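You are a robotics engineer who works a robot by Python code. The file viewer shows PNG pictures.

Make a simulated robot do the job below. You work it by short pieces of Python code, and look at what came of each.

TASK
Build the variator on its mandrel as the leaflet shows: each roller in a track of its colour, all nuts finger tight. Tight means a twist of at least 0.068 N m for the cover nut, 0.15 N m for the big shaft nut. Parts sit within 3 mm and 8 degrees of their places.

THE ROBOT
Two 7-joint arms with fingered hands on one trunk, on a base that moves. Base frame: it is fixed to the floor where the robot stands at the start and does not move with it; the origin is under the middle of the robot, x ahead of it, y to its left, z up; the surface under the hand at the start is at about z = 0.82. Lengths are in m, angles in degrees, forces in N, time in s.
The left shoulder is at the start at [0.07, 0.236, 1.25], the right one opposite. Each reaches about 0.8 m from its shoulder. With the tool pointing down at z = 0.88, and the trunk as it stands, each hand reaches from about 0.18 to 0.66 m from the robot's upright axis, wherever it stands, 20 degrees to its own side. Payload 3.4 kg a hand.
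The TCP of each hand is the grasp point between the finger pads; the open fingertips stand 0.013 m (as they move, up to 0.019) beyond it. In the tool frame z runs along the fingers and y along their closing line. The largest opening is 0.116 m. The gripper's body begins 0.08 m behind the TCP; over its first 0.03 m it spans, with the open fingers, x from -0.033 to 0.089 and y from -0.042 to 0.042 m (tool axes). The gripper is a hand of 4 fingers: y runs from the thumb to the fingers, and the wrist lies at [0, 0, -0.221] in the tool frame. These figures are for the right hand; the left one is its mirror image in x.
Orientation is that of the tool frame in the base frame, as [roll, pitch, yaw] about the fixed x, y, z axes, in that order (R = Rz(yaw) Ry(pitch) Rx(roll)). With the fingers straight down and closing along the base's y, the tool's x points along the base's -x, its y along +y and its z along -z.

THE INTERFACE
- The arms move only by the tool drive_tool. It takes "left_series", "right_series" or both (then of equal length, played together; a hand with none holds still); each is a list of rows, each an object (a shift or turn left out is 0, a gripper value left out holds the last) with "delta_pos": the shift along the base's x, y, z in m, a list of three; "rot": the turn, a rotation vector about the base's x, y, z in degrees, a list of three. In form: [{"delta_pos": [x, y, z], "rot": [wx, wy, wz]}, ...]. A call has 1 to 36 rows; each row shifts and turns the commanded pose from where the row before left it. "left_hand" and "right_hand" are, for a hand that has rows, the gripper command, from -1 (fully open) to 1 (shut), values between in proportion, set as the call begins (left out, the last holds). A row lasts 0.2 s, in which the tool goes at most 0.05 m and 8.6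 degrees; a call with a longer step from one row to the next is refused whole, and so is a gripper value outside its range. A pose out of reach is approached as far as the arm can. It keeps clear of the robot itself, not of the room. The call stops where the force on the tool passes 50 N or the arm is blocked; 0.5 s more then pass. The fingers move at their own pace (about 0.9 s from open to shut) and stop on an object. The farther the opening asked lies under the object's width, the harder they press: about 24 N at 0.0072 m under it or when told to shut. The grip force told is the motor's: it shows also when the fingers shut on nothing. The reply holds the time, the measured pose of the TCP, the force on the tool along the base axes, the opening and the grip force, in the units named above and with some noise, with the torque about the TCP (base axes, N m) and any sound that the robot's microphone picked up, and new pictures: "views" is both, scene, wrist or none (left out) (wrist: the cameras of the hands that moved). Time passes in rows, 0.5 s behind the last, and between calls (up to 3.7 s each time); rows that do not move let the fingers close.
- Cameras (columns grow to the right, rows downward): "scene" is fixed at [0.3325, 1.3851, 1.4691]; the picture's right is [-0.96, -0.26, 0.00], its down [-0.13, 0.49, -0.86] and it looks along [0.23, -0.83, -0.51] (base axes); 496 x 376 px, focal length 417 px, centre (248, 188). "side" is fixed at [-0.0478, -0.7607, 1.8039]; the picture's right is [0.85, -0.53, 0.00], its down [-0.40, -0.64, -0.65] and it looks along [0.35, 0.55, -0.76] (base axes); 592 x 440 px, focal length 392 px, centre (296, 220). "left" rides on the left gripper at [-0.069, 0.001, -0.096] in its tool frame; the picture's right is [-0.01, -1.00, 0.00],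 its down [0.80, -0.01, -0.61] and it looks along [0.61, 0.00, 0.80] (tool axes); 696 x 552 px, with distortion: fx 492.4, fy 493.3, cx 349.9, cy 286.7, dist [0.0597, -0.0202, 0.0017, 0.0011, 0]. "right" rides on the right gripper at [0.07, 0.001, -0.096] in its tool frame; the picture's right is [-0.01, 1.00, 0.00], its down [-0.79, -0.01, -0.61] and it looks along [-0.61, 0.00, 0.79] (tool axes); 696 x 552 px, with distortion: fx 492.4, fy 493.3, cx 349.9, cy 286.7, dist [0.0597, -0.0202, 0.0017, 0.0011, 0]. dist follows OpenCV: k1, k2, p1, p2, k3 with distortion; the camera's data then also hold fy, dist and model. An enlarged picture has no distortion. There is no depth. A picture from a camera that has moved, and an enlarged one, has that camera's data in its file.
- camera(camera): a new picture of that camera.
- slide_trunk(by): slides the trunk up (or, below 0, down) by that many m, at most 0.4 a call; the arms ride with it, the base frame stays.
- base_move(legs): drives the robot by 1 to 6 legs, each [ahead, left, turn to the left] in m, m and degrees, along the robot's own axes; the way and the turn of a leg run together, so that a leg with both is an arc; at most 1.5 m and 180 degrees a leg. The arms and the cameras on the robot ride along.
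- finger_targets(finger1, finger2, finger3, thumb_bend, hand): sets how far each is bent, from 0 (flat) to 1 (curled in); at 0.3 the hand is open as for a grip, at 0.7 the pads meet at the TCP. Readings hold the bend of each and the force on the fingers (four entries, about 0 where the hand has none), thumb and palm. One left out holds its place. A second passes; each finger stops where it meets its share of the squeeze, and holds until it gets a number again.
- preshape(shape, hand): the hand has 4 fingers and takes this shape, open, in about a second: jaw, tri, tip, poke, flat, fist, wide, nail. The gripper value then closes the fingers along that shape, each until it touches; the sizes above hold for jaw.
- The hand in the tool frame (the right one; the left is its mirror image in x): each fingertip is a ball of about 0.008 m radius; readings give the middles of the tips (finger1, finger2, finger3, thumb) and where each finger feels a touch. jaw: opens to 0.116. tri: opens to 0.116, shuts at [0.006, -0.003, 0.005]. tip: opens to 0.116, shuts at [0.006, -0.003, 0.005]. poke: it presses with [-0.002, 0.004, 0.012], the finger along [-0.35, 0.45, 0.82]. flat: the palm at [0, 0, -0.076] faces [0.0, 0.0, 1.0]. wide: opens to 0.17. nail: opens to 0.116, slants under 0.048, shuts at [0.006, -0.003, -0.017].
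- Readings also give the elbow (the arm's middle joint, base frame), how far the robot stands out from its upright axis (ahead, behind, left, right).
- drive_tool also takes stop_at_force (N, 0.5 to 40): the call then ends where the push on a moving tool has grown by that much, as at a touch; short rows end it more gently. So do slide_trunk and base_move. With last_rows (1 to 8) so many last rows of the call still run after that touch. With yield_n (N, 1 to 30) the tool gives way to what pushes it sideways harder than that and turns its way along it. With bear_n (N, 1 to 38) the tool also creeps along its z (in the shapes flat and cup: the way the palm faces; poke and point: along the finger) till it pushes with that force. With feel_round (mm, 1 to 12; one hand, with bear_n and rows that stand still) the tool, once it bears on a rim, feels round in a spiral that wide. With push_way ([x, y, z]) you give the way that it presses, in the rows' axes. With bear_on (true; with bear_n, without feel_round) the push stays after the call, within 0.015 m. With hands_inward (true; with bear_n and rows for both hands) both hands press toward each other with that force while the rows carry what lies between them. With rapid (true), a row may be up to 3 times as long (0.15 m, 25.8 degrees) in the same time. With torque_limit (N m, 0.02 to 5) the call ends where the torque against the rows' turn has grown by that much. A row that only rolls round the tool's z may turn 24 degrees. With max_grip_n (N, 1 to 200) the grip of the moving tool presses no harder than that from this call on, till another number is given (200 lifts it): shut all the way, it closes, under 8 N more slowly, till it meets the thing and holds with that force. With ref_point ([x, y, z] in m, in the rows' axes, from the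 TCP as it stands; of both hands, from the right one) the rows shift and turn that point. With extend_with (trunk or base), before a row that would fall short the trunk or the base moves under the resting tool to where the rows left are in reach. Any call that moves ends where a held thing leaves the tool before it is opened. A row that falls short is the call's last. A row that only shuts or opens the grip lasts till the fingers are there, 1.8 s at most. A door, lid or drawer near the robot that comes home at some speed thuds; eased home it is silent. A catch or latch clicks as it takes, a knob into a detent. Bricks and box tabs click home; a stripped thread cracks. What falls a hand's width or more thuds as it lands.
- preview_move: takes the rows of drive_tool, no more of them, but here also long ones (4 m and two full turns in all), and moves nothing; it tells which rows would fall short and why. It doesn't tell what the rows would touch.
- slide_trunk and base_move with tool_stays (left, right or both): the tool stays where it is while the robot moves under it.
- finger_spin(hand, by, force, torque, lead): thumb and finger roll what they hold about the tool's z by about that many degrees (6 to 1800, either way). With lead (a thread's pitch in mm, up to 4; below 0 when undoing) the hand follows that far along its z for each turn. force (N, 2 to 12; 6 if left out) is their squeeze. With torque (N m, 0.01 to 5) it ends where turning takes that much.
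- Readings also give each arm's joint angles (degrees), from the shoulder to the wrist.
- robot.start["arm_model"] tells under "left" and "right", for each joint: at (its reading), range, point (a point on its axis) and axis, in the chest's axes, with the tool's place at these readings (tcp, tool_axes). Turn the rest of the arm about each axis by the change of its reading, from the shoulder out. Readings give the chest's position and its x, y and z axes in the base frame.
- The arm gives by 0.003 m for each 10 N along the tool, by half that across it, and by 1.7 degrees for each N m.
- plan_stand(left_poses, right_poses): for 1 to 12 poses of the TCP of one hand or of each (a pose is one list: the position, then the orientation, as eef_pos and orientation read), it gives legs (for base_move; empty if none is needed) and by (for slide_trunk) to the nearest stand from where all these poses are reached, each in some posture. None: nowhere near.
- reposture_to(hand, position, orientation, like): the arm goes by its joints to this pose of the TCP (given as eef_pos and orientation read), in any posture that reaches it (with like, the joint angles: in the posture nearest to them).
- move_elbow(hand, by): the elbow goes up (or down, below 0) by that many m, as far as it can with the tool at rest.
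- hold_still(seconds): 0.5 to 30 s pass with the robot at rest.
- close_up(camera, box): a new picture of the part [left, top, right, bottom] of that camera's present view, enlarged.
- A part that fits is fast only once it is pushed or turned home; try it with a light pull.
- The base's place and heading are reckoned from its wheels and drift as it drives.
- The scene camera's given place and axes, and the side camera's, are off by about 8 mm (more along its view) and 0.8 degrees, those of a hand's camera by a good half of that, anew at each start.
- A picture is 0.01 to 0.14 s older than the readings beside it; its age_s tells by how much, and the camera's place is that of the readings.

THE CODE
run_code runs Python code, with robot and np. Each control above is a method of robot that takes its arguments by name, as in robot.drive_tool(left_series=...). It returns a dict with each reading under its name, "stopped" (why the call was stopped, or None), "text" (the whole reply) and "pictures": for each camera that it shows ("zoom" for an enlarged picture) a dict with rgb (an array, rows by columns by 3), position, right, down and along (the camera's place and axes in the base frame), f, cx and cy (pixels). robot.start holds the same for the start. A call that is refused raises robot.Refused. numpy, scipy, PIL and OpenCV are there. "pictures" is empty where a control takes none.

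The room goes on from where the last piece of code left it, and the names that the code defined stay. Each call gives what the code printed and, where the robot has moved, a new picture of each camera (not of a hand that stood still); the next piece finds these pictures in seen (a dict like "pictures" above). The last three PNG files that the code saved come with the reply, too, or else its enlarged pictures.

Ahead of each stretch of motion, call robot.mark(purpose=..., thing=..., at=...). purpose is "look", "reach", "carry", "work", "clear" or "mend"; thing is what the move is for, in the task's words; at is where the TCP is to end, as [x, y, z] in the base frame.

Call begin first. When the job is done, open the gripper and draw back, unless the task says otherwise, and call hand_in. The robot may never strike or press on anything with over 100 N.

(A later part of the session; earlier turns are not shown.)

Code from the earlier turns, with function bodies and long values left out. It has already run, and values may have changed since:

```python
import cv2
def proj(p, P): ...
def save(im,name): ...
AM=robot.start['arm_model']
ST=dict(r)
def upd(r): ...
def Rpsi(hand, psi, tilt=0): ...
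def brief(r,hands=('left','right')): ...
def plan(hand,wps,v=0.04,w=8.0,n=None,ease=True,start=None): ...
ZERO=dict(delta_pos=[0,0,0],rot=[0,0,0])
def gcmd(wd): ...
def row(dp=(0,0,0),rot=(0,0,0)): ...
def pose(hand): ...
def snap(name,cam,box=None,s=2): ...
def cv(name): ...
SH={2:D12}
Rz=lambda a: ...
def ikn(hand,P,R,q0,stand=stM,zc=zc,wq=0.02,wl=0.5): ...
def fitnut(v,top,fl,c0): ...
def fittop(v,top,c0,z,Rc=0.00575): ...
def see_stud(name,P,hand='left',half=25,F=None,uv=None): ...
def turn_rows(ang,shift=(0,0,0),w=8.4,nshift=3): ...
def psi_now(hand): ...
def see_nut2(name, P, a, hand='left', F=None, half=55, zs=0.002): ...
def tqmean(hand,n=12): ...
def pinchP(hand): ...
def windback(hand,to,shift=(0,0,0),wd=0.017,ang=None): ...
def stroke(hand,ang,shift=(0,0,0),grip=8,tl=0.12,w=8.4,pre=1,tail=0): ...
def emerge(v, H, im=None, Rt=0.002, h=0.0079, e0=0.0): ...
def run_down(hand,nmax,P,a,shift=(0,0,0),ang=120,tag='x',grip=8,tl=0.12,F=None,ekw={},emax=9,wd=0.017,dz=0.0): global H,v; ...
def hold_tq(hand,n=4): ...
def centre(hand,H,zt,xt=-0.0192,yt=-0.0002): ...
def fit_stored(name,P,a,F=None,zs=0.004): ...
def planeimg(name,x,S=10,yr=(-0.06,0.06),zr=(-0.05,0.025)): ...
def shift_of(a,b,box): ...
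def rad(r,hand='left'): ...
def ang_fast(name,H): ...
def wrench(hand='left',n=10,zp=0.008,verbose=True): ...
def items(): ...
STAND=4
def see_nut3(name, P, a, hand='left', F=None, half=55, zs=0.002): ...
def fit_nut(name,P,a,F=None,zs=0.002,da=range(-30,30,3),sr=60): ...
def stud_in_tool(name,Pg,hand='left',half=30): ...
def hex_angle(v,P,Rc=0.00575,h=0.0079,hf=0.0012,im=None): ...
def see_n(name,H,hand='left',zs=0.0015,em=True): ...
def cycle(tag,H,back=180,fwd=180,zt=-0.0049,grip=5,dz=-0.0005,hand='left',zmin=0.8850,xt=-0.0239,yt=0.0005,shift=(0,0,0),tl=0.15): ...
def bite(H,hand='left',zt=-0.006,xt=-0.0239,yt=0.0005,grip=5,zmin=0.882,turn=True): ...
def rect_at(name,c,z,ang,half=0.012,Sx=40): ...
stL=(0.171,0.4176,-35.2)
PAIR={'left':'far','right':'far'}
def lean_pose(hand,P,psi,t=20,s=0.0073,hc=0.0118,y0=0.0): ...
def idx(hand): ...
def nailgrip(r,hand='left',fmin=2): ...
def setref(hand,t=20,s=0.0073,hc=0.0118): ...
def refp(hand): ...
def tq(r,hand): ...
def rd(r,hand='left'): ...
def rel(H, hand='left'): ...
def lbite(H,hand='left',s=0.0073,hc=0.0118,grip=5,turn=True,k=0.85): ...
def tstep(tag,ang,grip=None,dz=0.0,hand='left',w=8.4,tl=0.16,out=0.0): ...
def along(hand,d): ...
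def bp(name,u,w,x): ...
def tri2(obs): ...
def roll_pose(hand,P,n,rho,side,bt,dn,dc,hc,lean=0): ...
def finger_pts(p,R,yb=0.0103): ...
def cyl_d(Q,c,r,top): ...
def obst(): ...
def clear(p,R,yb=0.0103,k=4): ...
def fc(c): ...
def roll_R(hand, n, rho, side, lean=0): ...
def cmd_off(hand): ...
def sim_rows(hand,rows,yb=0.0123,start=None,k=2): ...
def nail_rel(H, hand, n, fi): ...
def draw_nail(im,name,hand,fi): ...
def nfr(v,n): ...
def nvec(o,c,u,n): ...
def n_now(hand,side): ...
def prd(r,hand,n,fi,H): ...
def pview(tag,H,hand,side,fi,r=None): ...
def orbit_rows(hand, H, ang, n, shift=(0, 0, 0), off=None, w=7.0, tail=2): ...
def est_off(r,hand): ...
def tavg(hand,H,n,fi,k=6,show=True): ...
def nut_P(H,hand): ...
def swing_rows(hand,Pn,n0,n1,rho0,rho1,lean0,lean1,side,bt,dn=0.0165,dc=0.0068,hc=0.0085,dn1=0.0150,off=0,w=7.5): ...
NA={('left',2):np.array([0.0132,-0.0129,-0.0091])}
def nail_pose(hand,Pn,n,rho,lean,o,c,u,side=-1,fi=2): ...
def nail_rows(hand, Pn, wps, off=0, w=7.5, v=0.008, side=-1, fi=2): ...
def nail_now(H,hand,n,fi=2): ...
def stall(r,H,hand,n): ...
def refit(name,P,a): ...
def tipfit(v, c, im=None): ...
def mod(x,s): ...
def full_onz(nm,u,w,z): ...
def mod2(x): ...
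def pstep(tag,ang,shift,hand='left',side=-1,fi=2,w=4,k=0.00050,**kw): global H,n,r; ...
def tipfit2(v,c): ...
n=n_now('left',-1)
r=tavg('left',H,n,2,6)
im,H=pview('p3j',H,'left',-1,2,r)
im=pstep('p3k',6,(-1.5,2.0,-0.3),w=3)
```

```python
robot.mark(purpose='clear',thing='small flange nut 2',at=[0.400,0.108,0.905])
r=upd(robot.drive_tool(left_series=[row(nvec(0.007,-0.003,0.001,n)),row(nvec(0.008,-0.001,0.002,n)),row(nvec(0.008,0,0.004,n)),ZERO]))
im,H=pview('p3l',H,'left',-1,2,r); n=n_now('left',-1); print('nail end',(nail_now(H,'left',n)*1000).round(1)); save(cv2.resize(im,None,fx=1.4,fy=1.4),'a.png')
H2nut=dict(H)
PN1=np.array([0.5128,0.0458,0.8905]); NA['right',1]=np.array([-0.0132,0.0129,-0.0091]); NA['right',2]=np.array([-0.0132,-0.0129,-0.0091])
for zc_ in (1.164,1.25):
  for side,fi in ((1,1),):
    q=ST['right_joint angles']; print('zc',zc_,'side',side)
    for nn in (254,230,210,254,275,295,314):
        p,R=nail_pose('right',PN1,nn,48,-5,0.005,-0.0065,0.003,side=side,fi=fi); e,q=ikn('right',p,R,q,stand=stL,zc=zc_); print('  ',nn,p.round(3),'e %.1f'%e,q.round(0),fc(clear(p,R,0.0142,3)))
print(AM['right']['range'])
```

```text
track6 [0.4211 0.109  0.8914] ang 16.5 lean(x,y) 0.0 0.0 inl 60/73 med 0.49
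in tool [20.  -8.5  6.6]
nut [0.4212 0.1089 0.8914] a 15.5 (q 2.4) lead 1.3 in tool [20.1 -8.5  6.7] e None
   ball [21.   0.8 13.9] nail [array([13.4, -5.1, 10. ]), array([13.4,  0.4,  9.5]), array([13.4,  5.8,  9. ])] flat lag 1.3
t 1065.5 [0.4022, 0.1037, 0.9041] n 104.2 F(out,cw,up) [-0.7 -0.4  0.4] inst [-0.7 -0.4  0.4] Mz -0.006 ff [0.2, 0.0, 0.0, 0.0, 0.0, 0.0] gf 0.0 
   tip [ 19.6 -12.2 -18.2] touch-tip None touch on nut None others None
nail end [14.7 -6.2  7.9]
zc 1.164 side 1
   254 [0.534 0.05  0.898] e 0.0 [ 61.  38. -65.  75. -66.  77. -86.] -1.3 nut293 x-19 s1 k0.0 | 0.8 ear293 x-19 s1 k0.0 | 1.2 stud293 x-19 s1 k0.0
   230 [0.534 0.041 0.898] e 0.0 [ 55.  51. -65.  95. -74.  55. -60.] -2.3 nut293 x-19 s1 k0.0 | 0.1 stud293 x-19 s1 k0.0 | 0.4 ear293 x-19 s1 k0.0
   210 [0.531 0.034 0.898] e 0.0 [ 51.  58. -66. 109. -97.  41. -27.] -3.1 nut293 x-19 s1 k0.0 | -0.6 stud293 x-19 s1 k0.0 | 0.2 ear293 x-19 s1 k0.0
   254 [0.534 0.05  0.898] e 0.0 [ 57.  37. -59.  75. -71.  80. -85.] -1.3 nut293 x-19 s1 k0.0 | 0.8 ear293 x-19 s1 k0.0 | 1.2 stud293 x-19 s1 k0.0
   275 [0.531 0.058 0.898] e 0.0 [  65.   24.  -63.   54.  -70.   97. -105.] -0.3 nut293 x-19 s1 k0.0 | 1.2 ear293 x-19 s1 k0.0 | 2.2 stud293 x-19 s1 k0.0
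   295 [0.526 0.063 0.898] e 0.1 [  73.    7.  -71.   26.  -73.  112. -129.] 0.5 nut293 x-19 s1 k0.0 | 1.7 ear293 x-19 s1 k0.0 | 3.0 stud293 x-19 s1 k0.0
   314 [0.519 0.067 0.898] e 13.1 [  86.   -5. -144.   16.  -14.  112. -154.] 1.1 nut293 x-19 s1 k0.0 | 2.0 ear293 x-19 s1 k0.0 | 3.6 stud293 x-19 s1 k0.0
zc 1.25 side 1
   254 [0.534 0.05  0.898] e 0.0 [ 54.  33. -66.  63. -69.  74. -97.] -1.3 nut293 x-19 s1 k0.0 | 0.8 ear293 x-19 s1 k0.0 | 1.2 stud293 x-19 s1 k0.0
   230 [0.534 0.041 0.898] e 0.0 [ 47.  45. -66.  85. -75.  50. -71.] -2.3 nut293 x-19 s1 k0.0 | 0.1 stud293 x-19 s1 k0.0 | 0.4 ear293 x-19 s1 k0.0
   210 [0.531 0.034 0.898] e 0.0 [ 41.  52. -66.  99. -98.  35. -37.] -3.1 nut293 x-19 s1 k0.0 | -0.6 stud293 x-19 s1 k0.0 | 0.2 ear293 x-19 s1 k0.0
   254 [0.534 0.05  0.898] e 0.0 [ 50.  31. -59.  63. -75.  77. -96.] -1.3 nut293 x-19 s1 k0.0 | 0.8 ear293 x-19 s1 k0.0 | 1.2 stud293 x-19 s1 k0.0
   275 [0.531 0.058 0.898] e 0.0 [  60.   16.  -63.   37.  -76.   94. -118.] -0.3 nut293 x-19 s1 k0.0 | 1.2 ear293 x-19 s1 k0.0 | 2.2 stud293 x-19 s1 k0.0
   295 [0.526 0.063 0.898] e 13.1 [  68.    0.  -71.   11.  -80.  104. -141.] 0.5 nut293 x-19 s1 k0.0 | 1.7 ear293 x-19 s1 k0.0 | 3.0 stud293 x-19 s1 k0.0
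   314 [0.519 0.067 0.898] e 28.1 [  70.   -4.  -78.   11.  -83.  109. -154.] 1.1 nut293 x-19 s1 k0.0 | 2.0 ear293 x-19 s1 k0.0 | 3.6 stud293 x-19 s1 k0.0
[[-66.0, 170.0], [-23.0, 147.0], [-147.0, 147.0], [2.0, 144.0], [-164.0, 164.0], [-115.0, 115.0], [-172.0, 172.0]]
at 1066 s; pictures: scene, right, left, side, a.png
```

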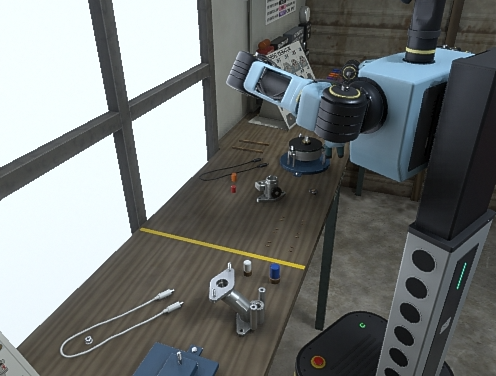

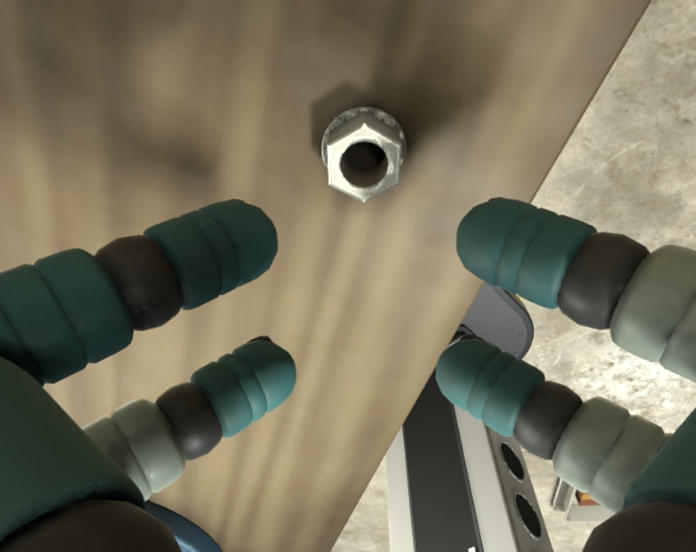

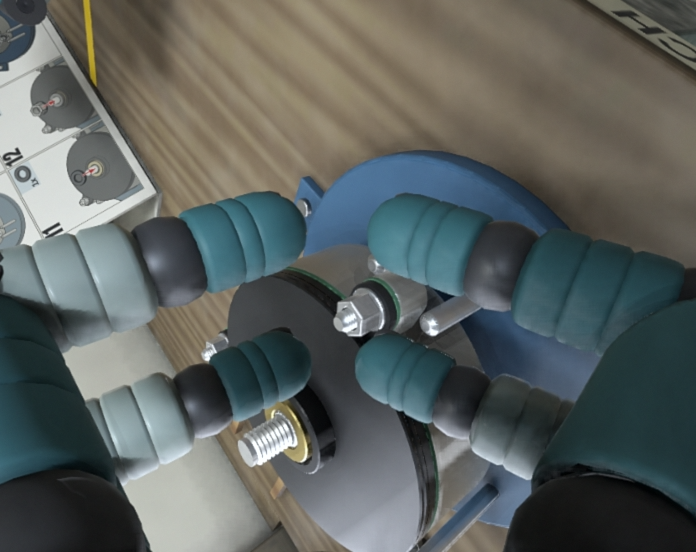

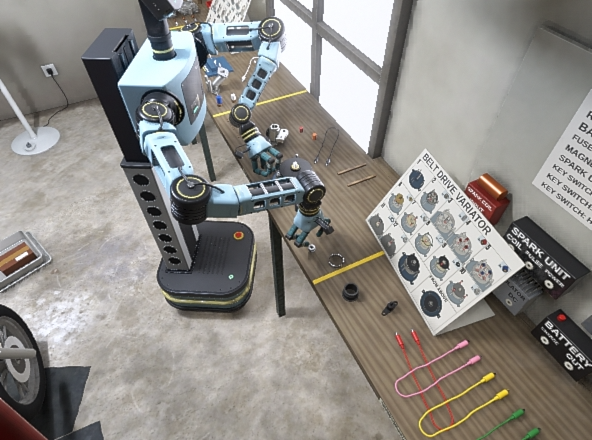

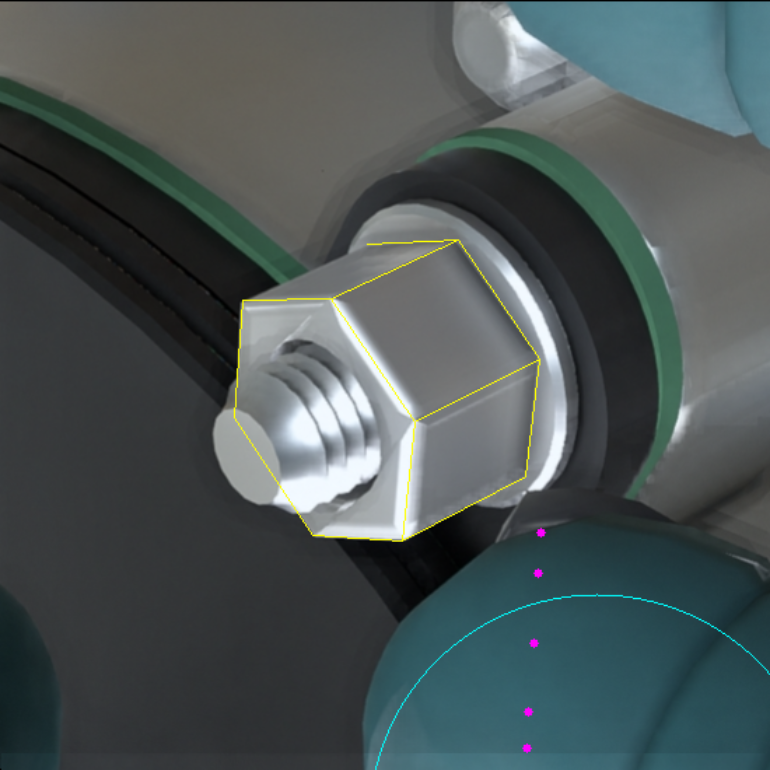

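```python
N3=np.array([0.776,0.948,0.8205]); ps3=-32.5
T3=N3+Rz(ps3).apply([0.019,0,0])+[0,0,0.030]
p0,R0=pose('left')
rl=plan('left',[(p0+[-0.003,0.03,0.035],roll_R('left',100,35,-1,-3)),((0.50,0.38,1.01),Rpsi('left',-5)),((0.70,0.76,1.0),Rpsi('left',-25)),(T3+[-0.01,-0.02,0.05],Rpsi('left',ps3)),(T3,Rpsi('left',ps3))],v=0.04)
print(len(rl),robot.preview_move(left_series=rl)['text'][:200]); sim_rows('left',rl[:6],0.0142)
pe,Re=nail_pose('right',PN1,258,48,-5,0.012,-0.0065,0.007,side=1,fi=1)
p1,R1=pose('right')
rr=plan('right',[(p1+[0.02,0.01,0.05],None),(pe+nvec(0.03,0,0.025,258),Re),(pe,Re)],v=0.02,w=6)
print(len(rr),robot.preview_move(right_series=rr)['text'][:200]); sim_rows('right',rr,0.0142)
```

```text
27 left hand would fall short: row 10, 11, 12, 13, 14, 15, 16, 17, 18, 19, 20, 21, 22, 23, 24, 25, 26, 27 (row 10: joint 4 at its end (1 is at the shoulder); short by 0.021 m and 1.0 degrees; another pos
   0 [0.4011 0.1114 0.9155] 22.2 stud173 x19 s-1 k0.0 | 22.9 nut173 x19 s-1 k0.0
   1 [0.4    0.1291 0.9356] 48.4 cover x19 s-1 k0.0 | 49.1 stud173 x19 s-1 k0.0
   2 [0.4022 0.1528 0.9504] 69.8 cover x19 s-1 k0.0 | 72.9 stud173 x19 s1 k0.0
   3 [0.4107 0.1831 0.9649] 92.7 cover x19 s1 k0.0 | 100.5 stud173 x19 s1 k0.0
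   4 [0.4244 0.2185 0.9785] 114.9 cover x19 s1 k0.0 | 128.5 stud53 x19 s1 k0.0
   5 [0.4415 0.257  0.9906] 141.7 cover x19 s1 k0.0 | 147.5 stud53 x19 s1 k0.0
20 every row is in reach
right fingertips at the last pose, as now bent (base frame): [[0.548, 0.011, 0.898], [0.511, 0.019, 0.895], [0.515, 0.052, 0.931], [0.552, 0.045, 0.935]]
   0 [ 0.3748 -0.1496  0.866 ] 55.3 table x-19 s1 k0.0 | 141.0 base x-19 s-1 k2.0
   1 [ 0.3816 -0.1464  0.8878] 77.2 table x-19 s1 k0.0 | 149.9 base x-19 s-1 k2.0
   2 [ 0.3889 -0.1424  0.9031] 92.4 table x-19 s1 k0.0 | 155.8 base x-19 s-1 k1.8
   3 [ 0.397  -0.1373  0.9074] 96.2 table x-19 s1 k0.0 | 152.6 ear293 x-19 s-1 k2.0
   4 [ 0.4061 -0.1308  0.9106] 98.3 table x-19 s1 k0.0 | 145.4 nut293 x-19 s-1 k2.0
   5 [ 0.4161 -0.1231  0.9134] 100.0 table x-19 s1 k0.0 | 138.1 stud293 x-19 s-1 k2.0
   6 [ 0.4268 -0.1142  0.9159] 101.4 table x-19 s1 k0.0 | 130.7 stud293 x-19 s-1 k2.0
   7 [ 0.438  -0.1043  0.9181] 102.4 table x-19 s1 k0.0 | 123.7 stud293 x-19 s-1 k2.0
   8 [ 0.4494 -0.0935  0.9201] 103.1 table x-19 s1 k0.0 | 117.3 stud293 x-19 s-1 k2.0
   9 [ 0.4608 -0.0819  0.9217] 103.5 table x-19 s1 k0.0 | 111.2 stud293 x-19 s-1 k1.7
   10 [ 0.4721 -0.0697  0.9232] 103.7 table x-19 s1 k0.0 | 103.9 stud293 x-19 s-1 k1.3
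   11 [ 0.4829 -0.057   0.9244] 95.1 stud293 x-19 s-1 k0.7 | 95.5 nut293 x-19 s-1 k0.3
   12 [ 0.4932 -0.0439  0.9253] 84.4 stud293 x-19 s-1 k0.0 | 84.8 nut293 x-19 s-1 k0.0
   13 [ 0.5027 -0.0306  0.9261] 73.8 stud293 x-19 s-1 k0.0 | 74.5 nut293 x-19 s-1 k0.0
   14 [ 0.5111 -0.0172  0.9266] 64.0 stud293 x-19 s-1 k0.0 | 65.3 nut293 x-19 s-1 k0.0
   15 [ 0.5183 -0.0038  0.927 ] 55.4 stud293 x-19 s-1 k0.0 | 57.4 nut293 x-19 s-1 k0.0
   16 [0.524  0.0095 0.9271] 48.2 stud293 x-19 s-1 k0.0 | 50.0 nut293 x-19 s1 k0.0
   17 [0.5282 0.0228 0.9244] 36.7 stud293 x-19 s1 k0.0 | 37.3 nut293 x-19 s1 k0.0
   18 [0.5312 0.0376 0.91  ] 16.8 nut293 x-19 s1 k0.0 | 17.1 stud293 x-19 s1 k0.0
   19 [0.5325 0.0451 0.9021] 6.6 nut293 x-19 s1 k0.0 | 8.1 ear293 x-19 s1 k0.0
at 1066 s; pictures: scene, side
```

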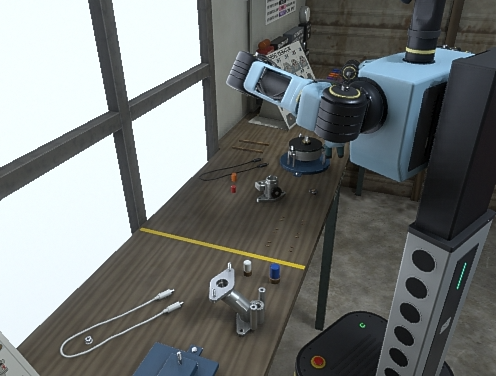

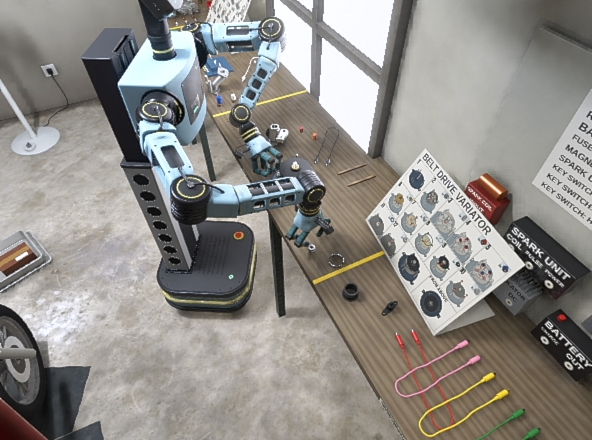

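```python
lw=[(p0+[0.003,0.025,0.035],roll_R('left',100,35,-1,-3)),((0.56,0.25,0.97),Rpsi('left',0)),((0.73,0.52,0.96),Rpsi('left',-15)),(T3+[-0.005,-0.10,0.06],Rpsi('left',ps3)),(T3,Rpsi('left',ps3))]
rl=plan('left',lw,v=0.042); print(len(rl),robot.preview_move(left_series=rl)['text'][:300])
rw=[(p1+[0.03,0.02,0.045],None),(pe+nvec(0.025,0,0.02,258),Re),(pe,Re)]
rr=plan('right',rw,v=0.02,w=6,n=len(rl)-3); print(len(rr))
rr=[ZERO]*3+rr; m=max(len(rl),len(rr)); rl+= [ZERO]*(m+1-len(rl)); rr+=[ZERO]*(m+1-len(rr))
t=robot.preview_move(left_series=rl,right_series=rr)['text']; print(t[:200])
if t.startswith('every row'):
    robot.mark(purpose='reach',thing='small flange nut 1 (right hand) and small flange nut 3 (left hand)',at=[float(x) for x in pe])
    r=upd(robot.drive_tool(left_series=rl,right_series=rr,left_hand=gcmd(0.014),right_hand=gcmd(0.012),max_grip_n=200)); brief(r)
```

```text
27 left hand would fall short: row 10, 11, 12, 13, 14, 15, 16, 17, 18, 19, 20, 21, 22, 23, 24, 25, 26 (row 10: joint 7 at its end (1 is at the shoulder); short by 0.021 m and 3.0 degrees; another posture of the arm reaches the last pose; with extend_with the robot looks for a place from which the rows 
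24
left hand would fall short: row 10, 11, 12, 13, 14, 15, 16, 17, 18, 19, 20, 21, 22, 23, 24, 25, 26 (row 10: joint 7 at its end (1 is at the shoulder); short by 0.021 m and 3.0 degrees; another posture
at 1066 s; pictures: scene, side
```

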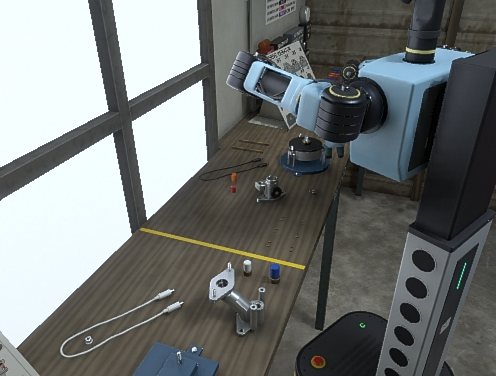

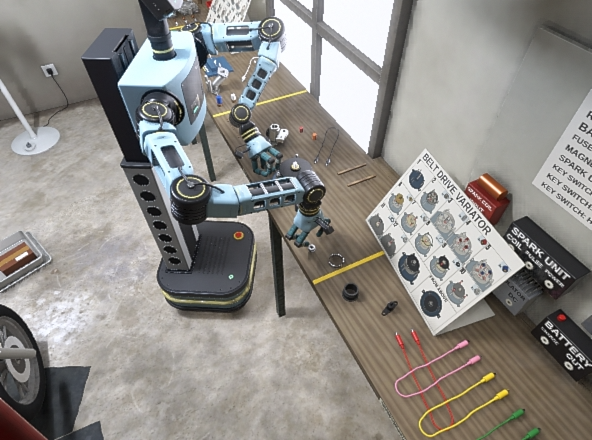

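```python
b=robot.camera(camera='scene')['pictures']['scene']; print(SH.get(STAND),STAND)
snap('sc3','scene',[45,290,145,372],s=6); v=cv('sc3'); print(proj(v,N3[None]+[0,0,0.004]))
im=rect_at('sc3',N3,0.8235,0,half=0.07,Sx=6); c0=im.shape[0]//2
for ps,col in ((147.5,(255,0,0)),(207.5,(0,255,0)),(267.5,(0,0,255)),(327.5,(255,255,0))):
    for x in (0,0.038):
        for y in (-0.015,0.015):
            q=Rz(ps).apply([x,y,0])*6000; cv2.circle(im,(int(c0+q[0]),int(c0-q[1])),36,col,1)
save(im,'a.png')
```

```text
[0.0031 0.0024 0.    ] 4
[[231.4972 303.821 ]]
at 1066 s; pictures: a.png
```

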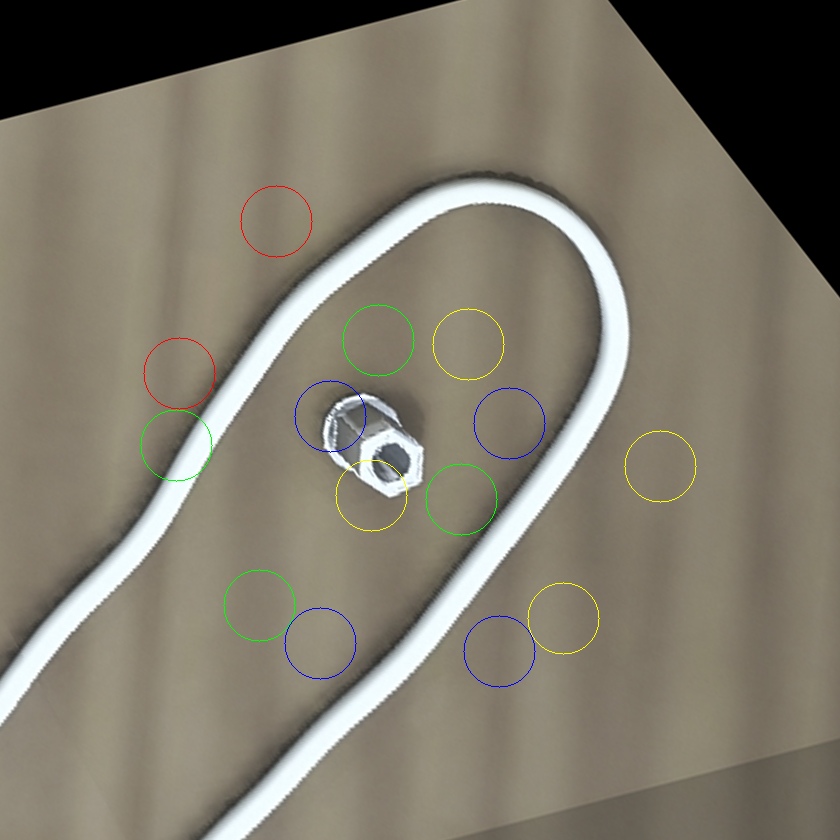

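```python
ps3=207.5; T3=N3+Rz(ps3).apply([0.019,0,0])+[0,0,0.032]
lw=[(p0+[0.003,0.025,0.035],roll_R('left',112,35,-1,-3)),((0.56,0.25,0.97),Rpsi('left',70)),((0.73,0.52,0.96),Rpsi('left',135)),(T3+[-0.005,-0.10,0.06],Rpsi('left',197)),(T3,Rpsi('left',ps3))]
rl=plan('left',lw,v=0.042); print(len(rl),robot.preview_move(left_series=rl)['text'][:300])
rr=plan('right',rw,v=0.02,w=6,n=len(rl)-5); print(len(rr))
rr=[ZERO]*5+rr; m=max(len(rl),len(rr)); rl+= [ZERO]*(m+1-len(rl)); rr+=[ZERO]*(m+1-len(rr))
t=robot.preview_move(left_series=rl,right_series=rr)['text']; print(t[:200])
if t.startswith('every row'):
    robot.mark(purpose='reach',thing='small flange nut 1 (right hand) and small flange nut 3 (left hand)',at=[float(x) for x in pe])
    r=upd(robot.drive_tool(left_series=rl,right_series=rr,left_hand=gcmd(0.014),right_hand=gcmd(0.012),max_grip_n=200)); brief(r)
```

```text
30 every row is in reach
left fingertips at the last pose, as now bent (base frame): [[0.769, 0.96, 0.868], [0.735, 0.943, 0.868], [0.747, 0.919, 0.869], [0.781, 0.935, 0.868]]
25
every row is in reach
left fingertips at the last pose, as now bent (base frame): [[0.769, 0.96, 0.868], [0.735, 0.943, 0.868], [0.747, 0.919, 0.869], [0.781, 0.935, 0.868]]
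right fingertips at the la
left [0.7589, 0.9378, 0.8515] [179.9, -0.1, -152.7] psi -152.7 F [0.1, -0.3, 0.0] M [-0.01, 0.04, 0.01] w 0.0138 gf 0.0 q [123.0, 108.6, -124.9, 52.0, -96.1, 81.1, -80.8]
right [0.5336, 0.0455, 0.9023] [-132.0, -5.1, -12.3] psi 167.7 F [-0.4, -0.8, 0.3] M [-0.04, 0.0, 0.0] w 0.0113 gf 0.1 q [65.8, 38.3, -72.7, 70.1, -60.1, 78.2, -92.7]
  > left joints allow a turn about the tool's z of: [90.0, -250.0]
  > right joints allow a turn about the tool's z of: [290.0, -80.0]
at 1073 s; pictures: scene, right, left, side
```

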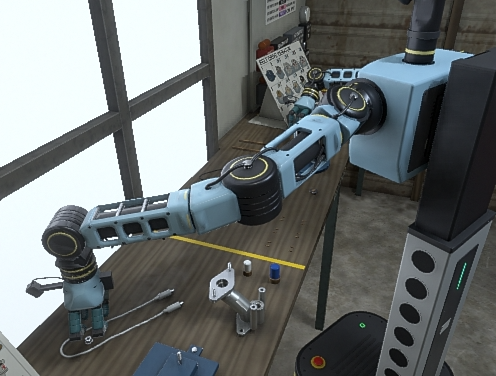

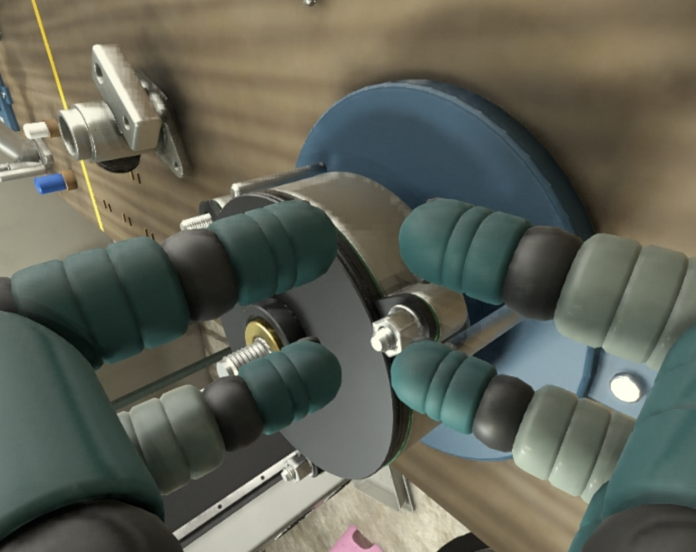

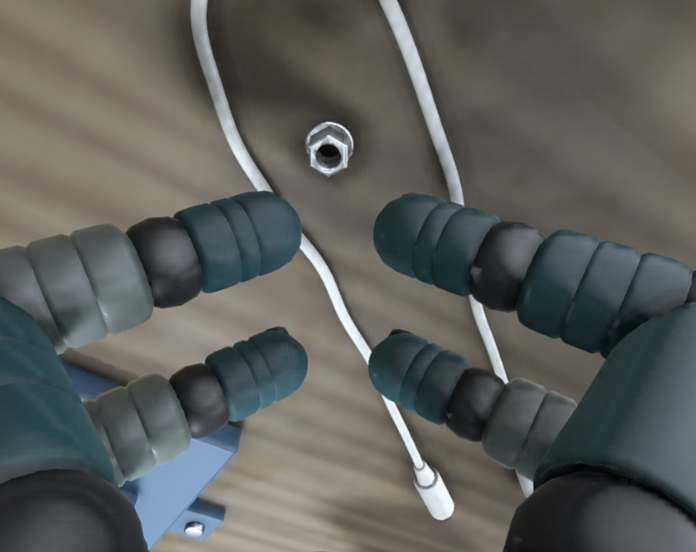

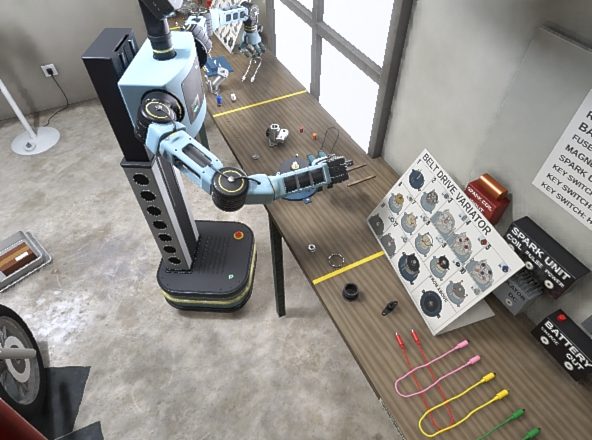

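```python
PAIR['right']='far'
H=dict(P=PN1.copy(),a=44.5)
im,H=pview('q1a',H,'right',1,1,r); n=n_now('right',1); print(n,'nail end',(nail_now(H,'right',n,1)*1000).round(1)); print(tipfit2(cv('q1a'),H['P'])); save(cv2.resize(im,None,fx=1.4,fy=1.4),'a.png')
```

```text
track6 [0.5138 0.0458 0.8911] ang 62.9 lean(x,y) 0.0 0.0 inl 44/62 med 0.47
in tool [-19.8  11.3   1.9]
nut [0.5138 0.0458 0.8911] a 3.0 (q 2.2) lead 15.3 in tool [-19.7  11.3   1.8] e None
   ball [16.3  0.  11. ] nail [array([8.7, 5.1, 6.1]), array([ 8.7, -0.4,  6.6]), array([ 8.7, -5.8,  7.1])] flat lag 15.3
t 1072.9 [0.5336, 0.0455, 0.9023] n 257.7 F(out,cw,up) [0.9 0.2 0.3] inst [0.9 0.2 0.3] Mz -0.015 ff [0.0, 0.0, 0.0, 0.1, 0.1, 0.0] gf 0.1 
   tip [-18.8  14.1 -17.6] touch-tip None touch on nut None others None
257.7 nail end [ 9.2 -6.   6.7]
(np.float32(55.432026), np.float64(0.003840000000000002), np.float64(-2.710505431213761e-20))
at 1073 s; pictures: a.png
```

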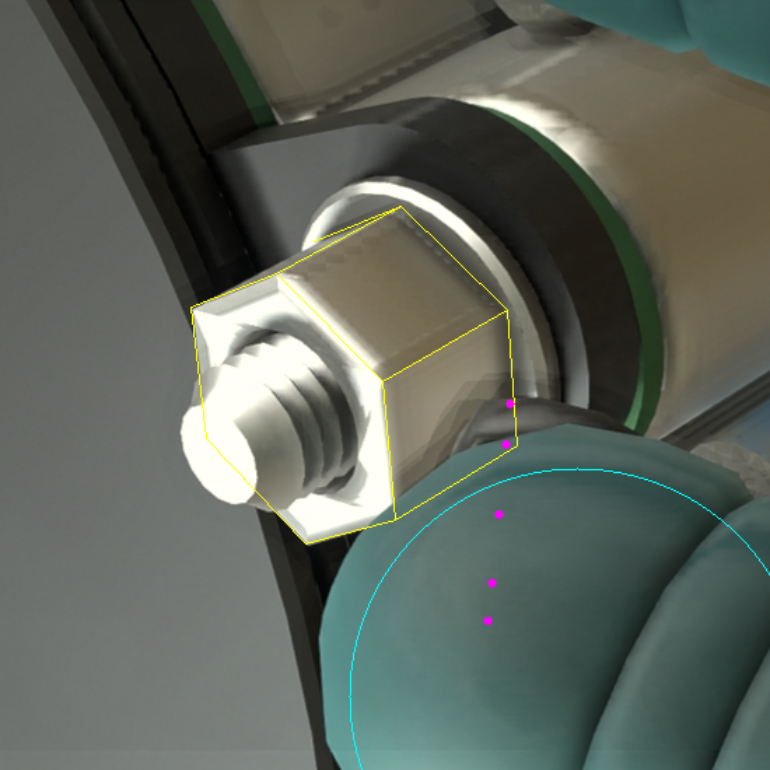

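```python
Pn=nut_P(H,'right')
rows,pe=nail_rows('right',Pn,[(n+5,48,-5,0.009,-0.0065,0.0055),(273,48,-5,0.0075,-0.007,0.0038)],off=0,side=1,fi=1)
print(robot.preview_move(right_series=rows)['text'][:100])
robot.mark(purpose='reach',thing='small flange nut 1',at=[float(x) for x in pe])
r=upd(robot.drive_tool(right_series=rows+[ZERO])); print(pe.round(4))
im,H=pview('q1b',H,'right',1,1,r); n=n_now('right',1); print('nail end',(nail_now(H,'right',n,1)*1000).round(1),ST['right_joint angles']); save(cv2.resize(im,None,fx=1.4,fy=1.4),'a.png')
```

```text
every row is in reach
right fingertips at the last pose, as now bent (base frame): [[0.554, 0.03, 0.
[0.533  0.0547 0.8992]
track6 [0.5131 0.0458 0.8906] ang 10.7 lean(x,y) 0.0 0.0 inl 34/50 med 0.94
in tool [-21.2  10.6   0.3]
nut [0.5136 0.0455 0.8912] a 3.5 (q 2.6) lead 0.5 in tool [-20.6  10.4  -0.4] e None
   ball [15.3 -1.1  8.9] nail [array([7.7, 4. , 4. ]), array([ 7.7, -1.5,  4.5]), array([ 7.7, -6.9,  5. ])] flat lag 0.5
t 1074.0 [0.534, 0.0513, 0.9002] n 273.0 F(out,cw,up) [-0.3 -0.6 -0.8] inst [-0.3 -0.6 -0.8] Mz -0.009 ff [0.0, 0.0, 0.1, 0.1, 0.1, 0.0] gf 0.1 
   tip [-18.8  14.1 -17.6] touch-tip None touch on nut None others None
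nail end [ 8.2 -7.1  4.6] [69.3, 27.2, -74.2, 53.7, -60.6, 92.4, -106.9]
at 1074 s; pictures: scene, right, side, a.png
```

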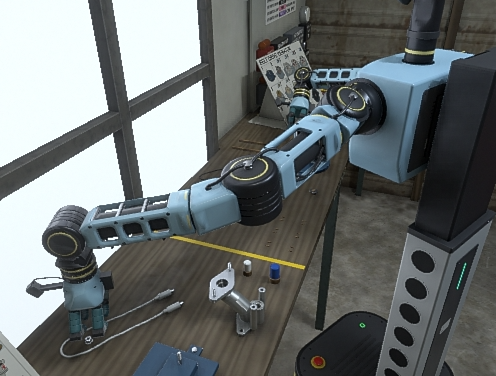

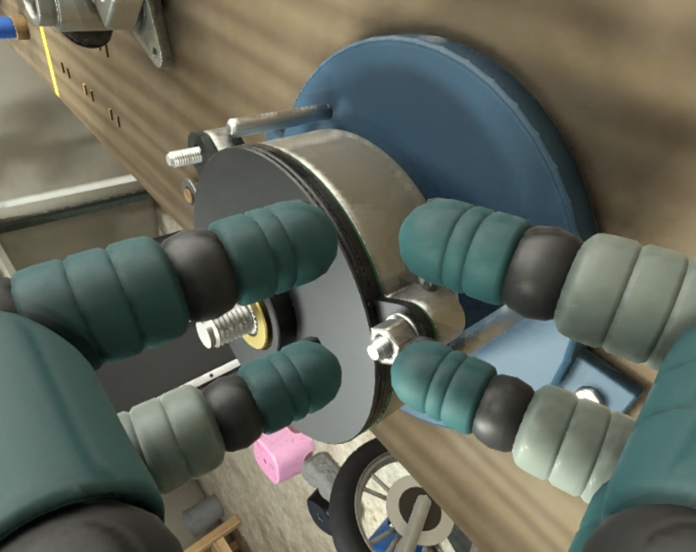

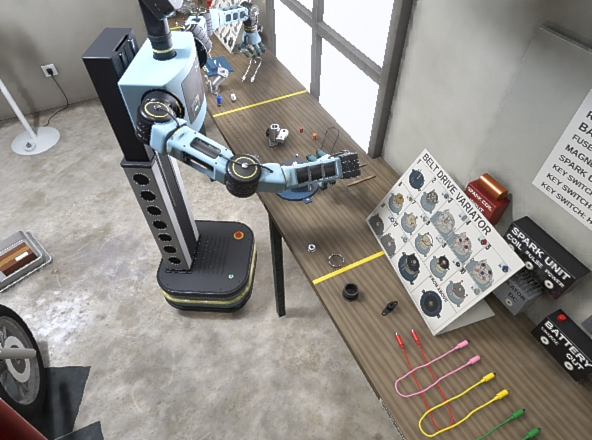

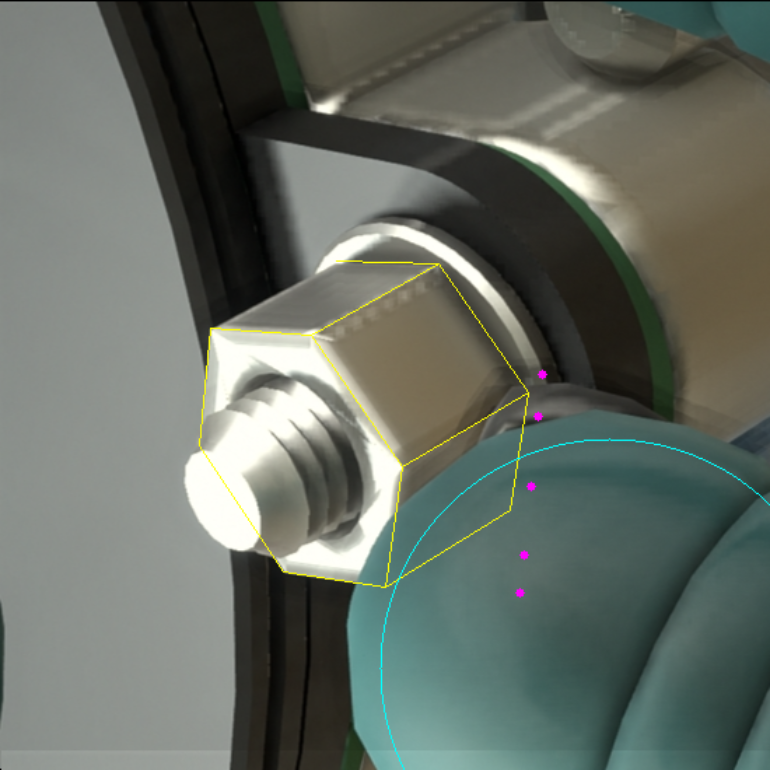

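```python
robot.mark(purpose='work',thing='small flange nut 1',at=[0.532,0.040,0.898])
r=upd(robot.drive_tool(right_series=[row(nvec(-0.002,0.0005,-0.0022,n)),row(nvec(-0.0045,0,-0.0008,n)),row(nvec(-0.0045,0.0005,-0.0008,n)),ZERO,ZERO]))
im,H=pview('q1c',H,'right',1,1,r); n=n_now('right',1); print('nail end',(nail_now(H,'right',n,1)*1000).round(1)); save(cv2.resize(im,None,fx=1.4,fy=1.4),'a.png')
```

```text
track6 [0.5157 0.0457 0.8922] ang 3.0 lean(x,y) 0.0 0.0 inl 32/43 med 0.63
in tool [-18.4  11.4  -6.9]
nut [0.5157 0.0457 0.8922] a 4.5 (q 1.8) lead 1.3 in tool [-18.4  11.3  -6.9] e None
   ball [10.9  0.3  5.6] nail [array([3.3, 5.4, 0.7]), array([ 3.3, -0.1,  1.2]), array([ 3.3, -5.5,  1.7])] flat lag 1.3
t 1075.1 [0.5342, 0.0572, 0.8974] n 273.2 F(out,cw,up) [ 9.7 -0.1  2.1] inst [11.5 -0.7  2.6] Mz 0.036 ff [0.2, 11.2, 0.0, 0.1, 0.1, 0.0] gf 0.0 
   tip [-18.2  14.5 -18.8] touch-tip [-3.8 -2.6  8.5] touch on nut [2.9 3.8 1.5] others []
nail end [ 2.6 -5.1  0.7]
at 1075 s; pictures: scene, right, side, a.png
```

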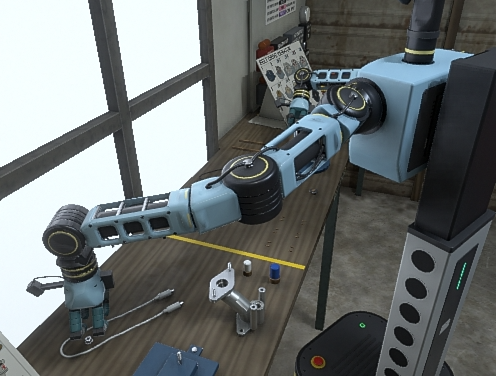

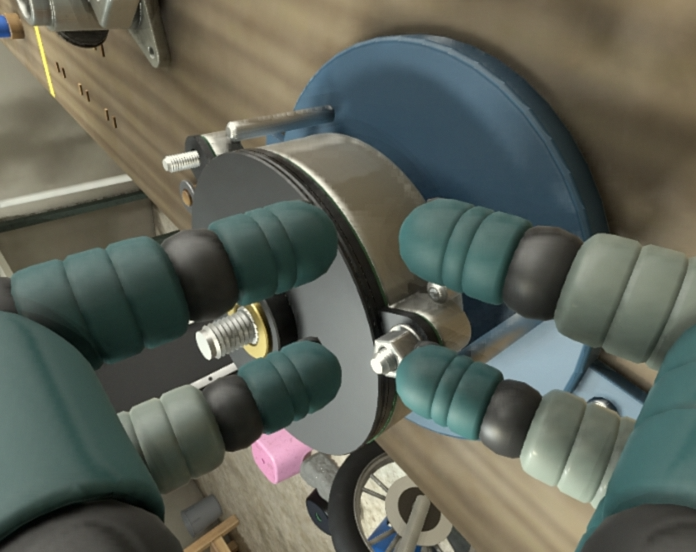

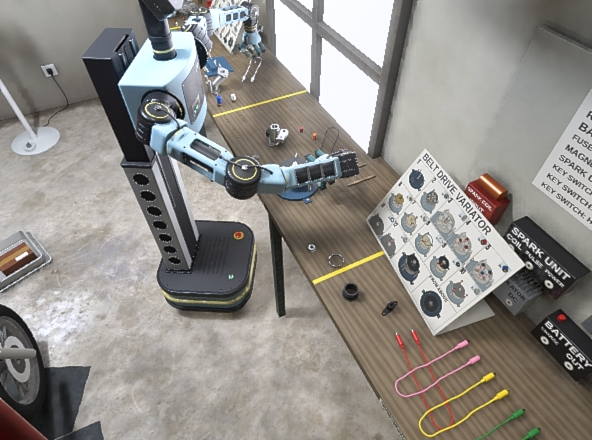

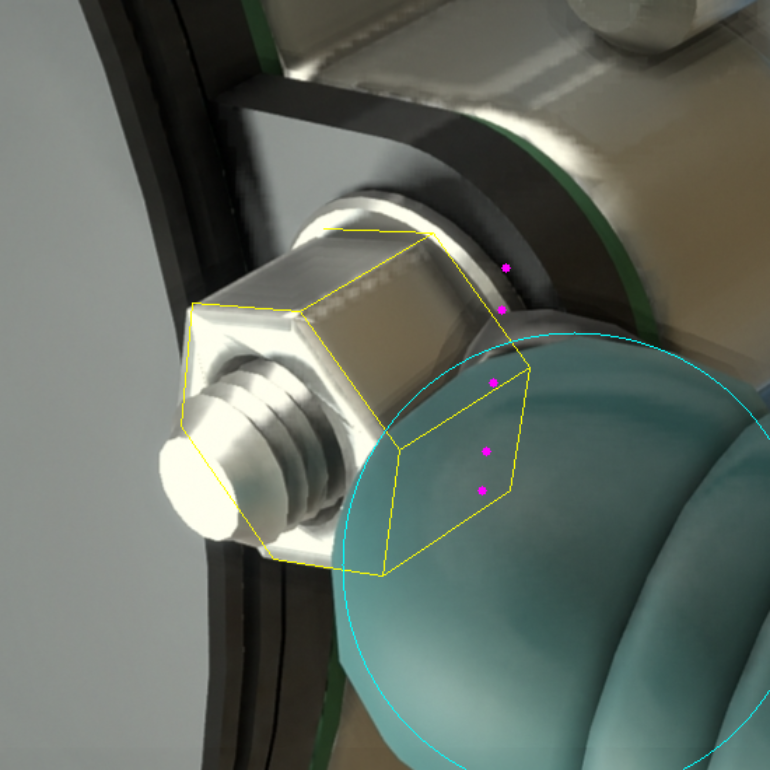

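```python
ZF=0.8910
def pview(tag,H,hand,side,fi,r=None):
    n=n_now(hand,side); H=dict(H); H['P']=np.r_[H['P'][:2],ZF]
    im,H=see_n(tag,H,hand=hand,em=False,zs=0.00005); draw_nail(im,tag,hand,fi); b,e=nail_rel(H,hand,n,fi); print('   ball',b,'flat lag %.1f'%((H['a']+30-n+30)%60-30))
    if r is not None: prd(r,hand,n,fi,H)
    return im,H
H['P']=np.array([0.5138,0.0465,0.891]); im,H=pview('q1d',H,'right',1,1,r)
im=pstep('q1e',25,(-3.0,2.5,0),hand='right',side=1,fi=1,w=5); save(cv2.resize(im,None,fx=1.4,fy=1.4),'a.png')
```

```text
track6 [0.5138 0.047  0.891 ] ang 3.7 lean(x,y) 0.0 0.0 inl 38/47 med 0.59
in tool [-20.3  11.2  -5.2]
nut [0.5138 0.047  0.891 ] a 5.0 (q 2.0) lead 1.8 in tool [-20.3  11.2  -5.2] e None
   ball [12.3 -1.5  6.8] flat lag 1.8
t 1075.1 [0.5342, 0.0572, 0.8974] n 273.2 F(out,cw,up) [ 9.7 -0.1  2.1] inst [11.5 -0.7  2.6] Mz 0.016 ff [0.2, 11.2, 0.0, 0.1, 0.1, 0.0] gf 0.0 
   tip [-18.2  14.5 -18.8] touch-tip [-3.8 -2.6  8.5] touch on nut [4.3 1.9 2.7] others []
track6 [0.513  0.0467 0.891 ] ang -15.9 lean(x,y) 0.0 0.0 inl 40/55 med 0.85
in tool [-18.8  10.2  -4.2]
nut [0.5129 0.0467 0.891 ] a 44.0 (q 2.3) lead 5.4 in tool [-18.8  10.2  -4.2] e None
   ball [13.2  0.5  5.1] flat lag 5.4
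t 1076.6 [0.5337, 0.0474, 0.8976] n 248.6 F(out,cw,up) [16.4 -5.8  3.9] inst [17.4 -4.1  3.9] Mz 0.100 ff [0.0, 19.1, 0.1, 0.1, 0.0, 0.0] gf 0.1 
   tip [-18.8  15.3 -17.4] touch-tip [-3.3 -3.6  9.7] touch on nut [3.6 3.4 1. ] others []
   nail end [ 5.4 -5.4  1.8] [62.9, 43.5, -71.9, 79.6, -62.6, 68.7, -83.0] w 0.0113
   force 17.4 N heading 268.2, flat 254.0, twist if at the corner 0.070
at 1077 s; pictures: scene, right, side, a.png
```

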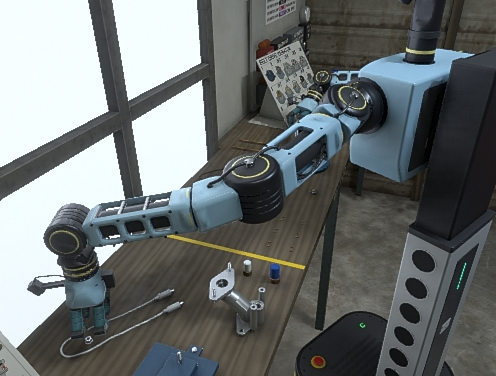

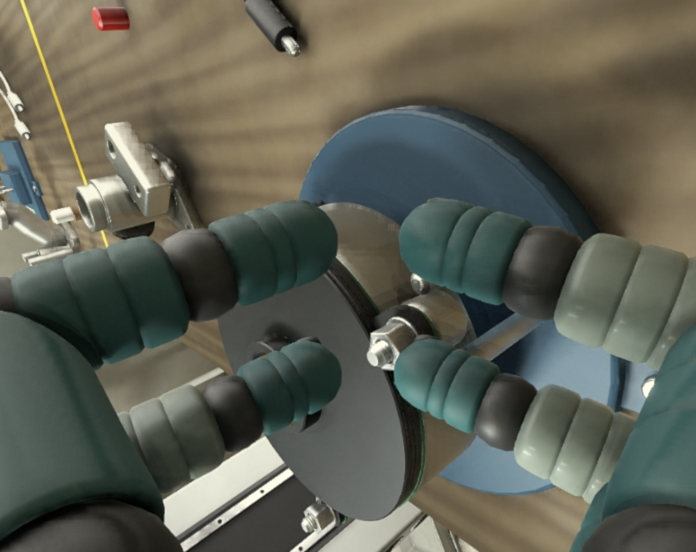

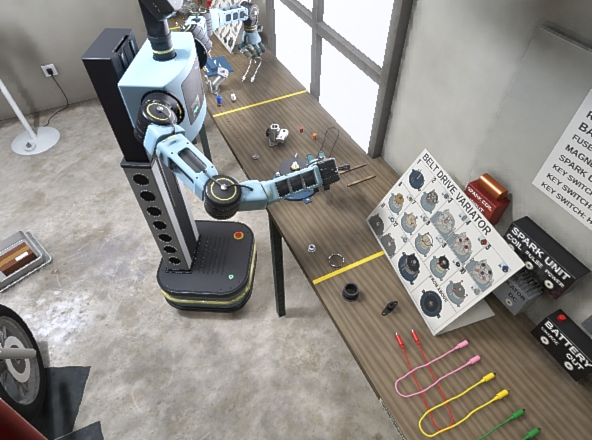

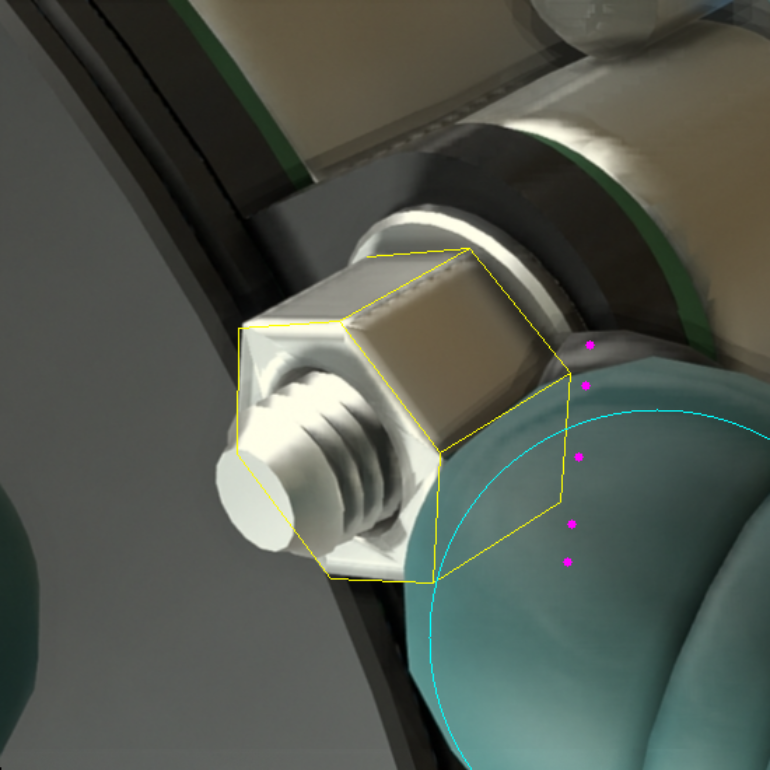

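```python
im=pstep('q1f',3,(-3.5,1.0,-0.3),hand='right',side=1,fi=1,w=1.5); save(cv2.resize(im,None,fx=1.4,fy=1.4),'a.png')
```

```text
track6 [0.5129 0.0465 0.891 ] ang 35.8 lean(x,y) 0.0 0.0 inl 39/59 med 1.05
in tool [-18.7  10.5  -4.4]
nut [0.5129 0.0465 0.891 ] a 39.5 (q 2.2) lead 3.6 in tool [-18.7  10.5  -4.4] e None
   ball [12.8  0.6  5.2] flat lag 3.6
t 1077.6 [0.5339, 0.0469, 0.8977] n 245.9 F(out,cw,up) [23.5 -5.8  4.2] inst [23.4 -6.6  2.9] Mz 0.115 ff [0.1, 25.5, 0.1, 0.0, 0.1, 0.1] gf 0.0 
   tip [-18.8  15.3 -17.4] touch-tip [-4.2 -2.7  9.7] touch on nut [3.9 4.3 0.3] others []
   nail end [ 5.1 -5.4  1.9] [62.5, 45.1, -71.9, 82.5, -63.5, 65.8, -80.0] w 0.0115
   force 24.2 N heading 259.7, flat 249.5, twist if at the corner 0.090
at 1078 s; pictures: scene, side, a.png
```

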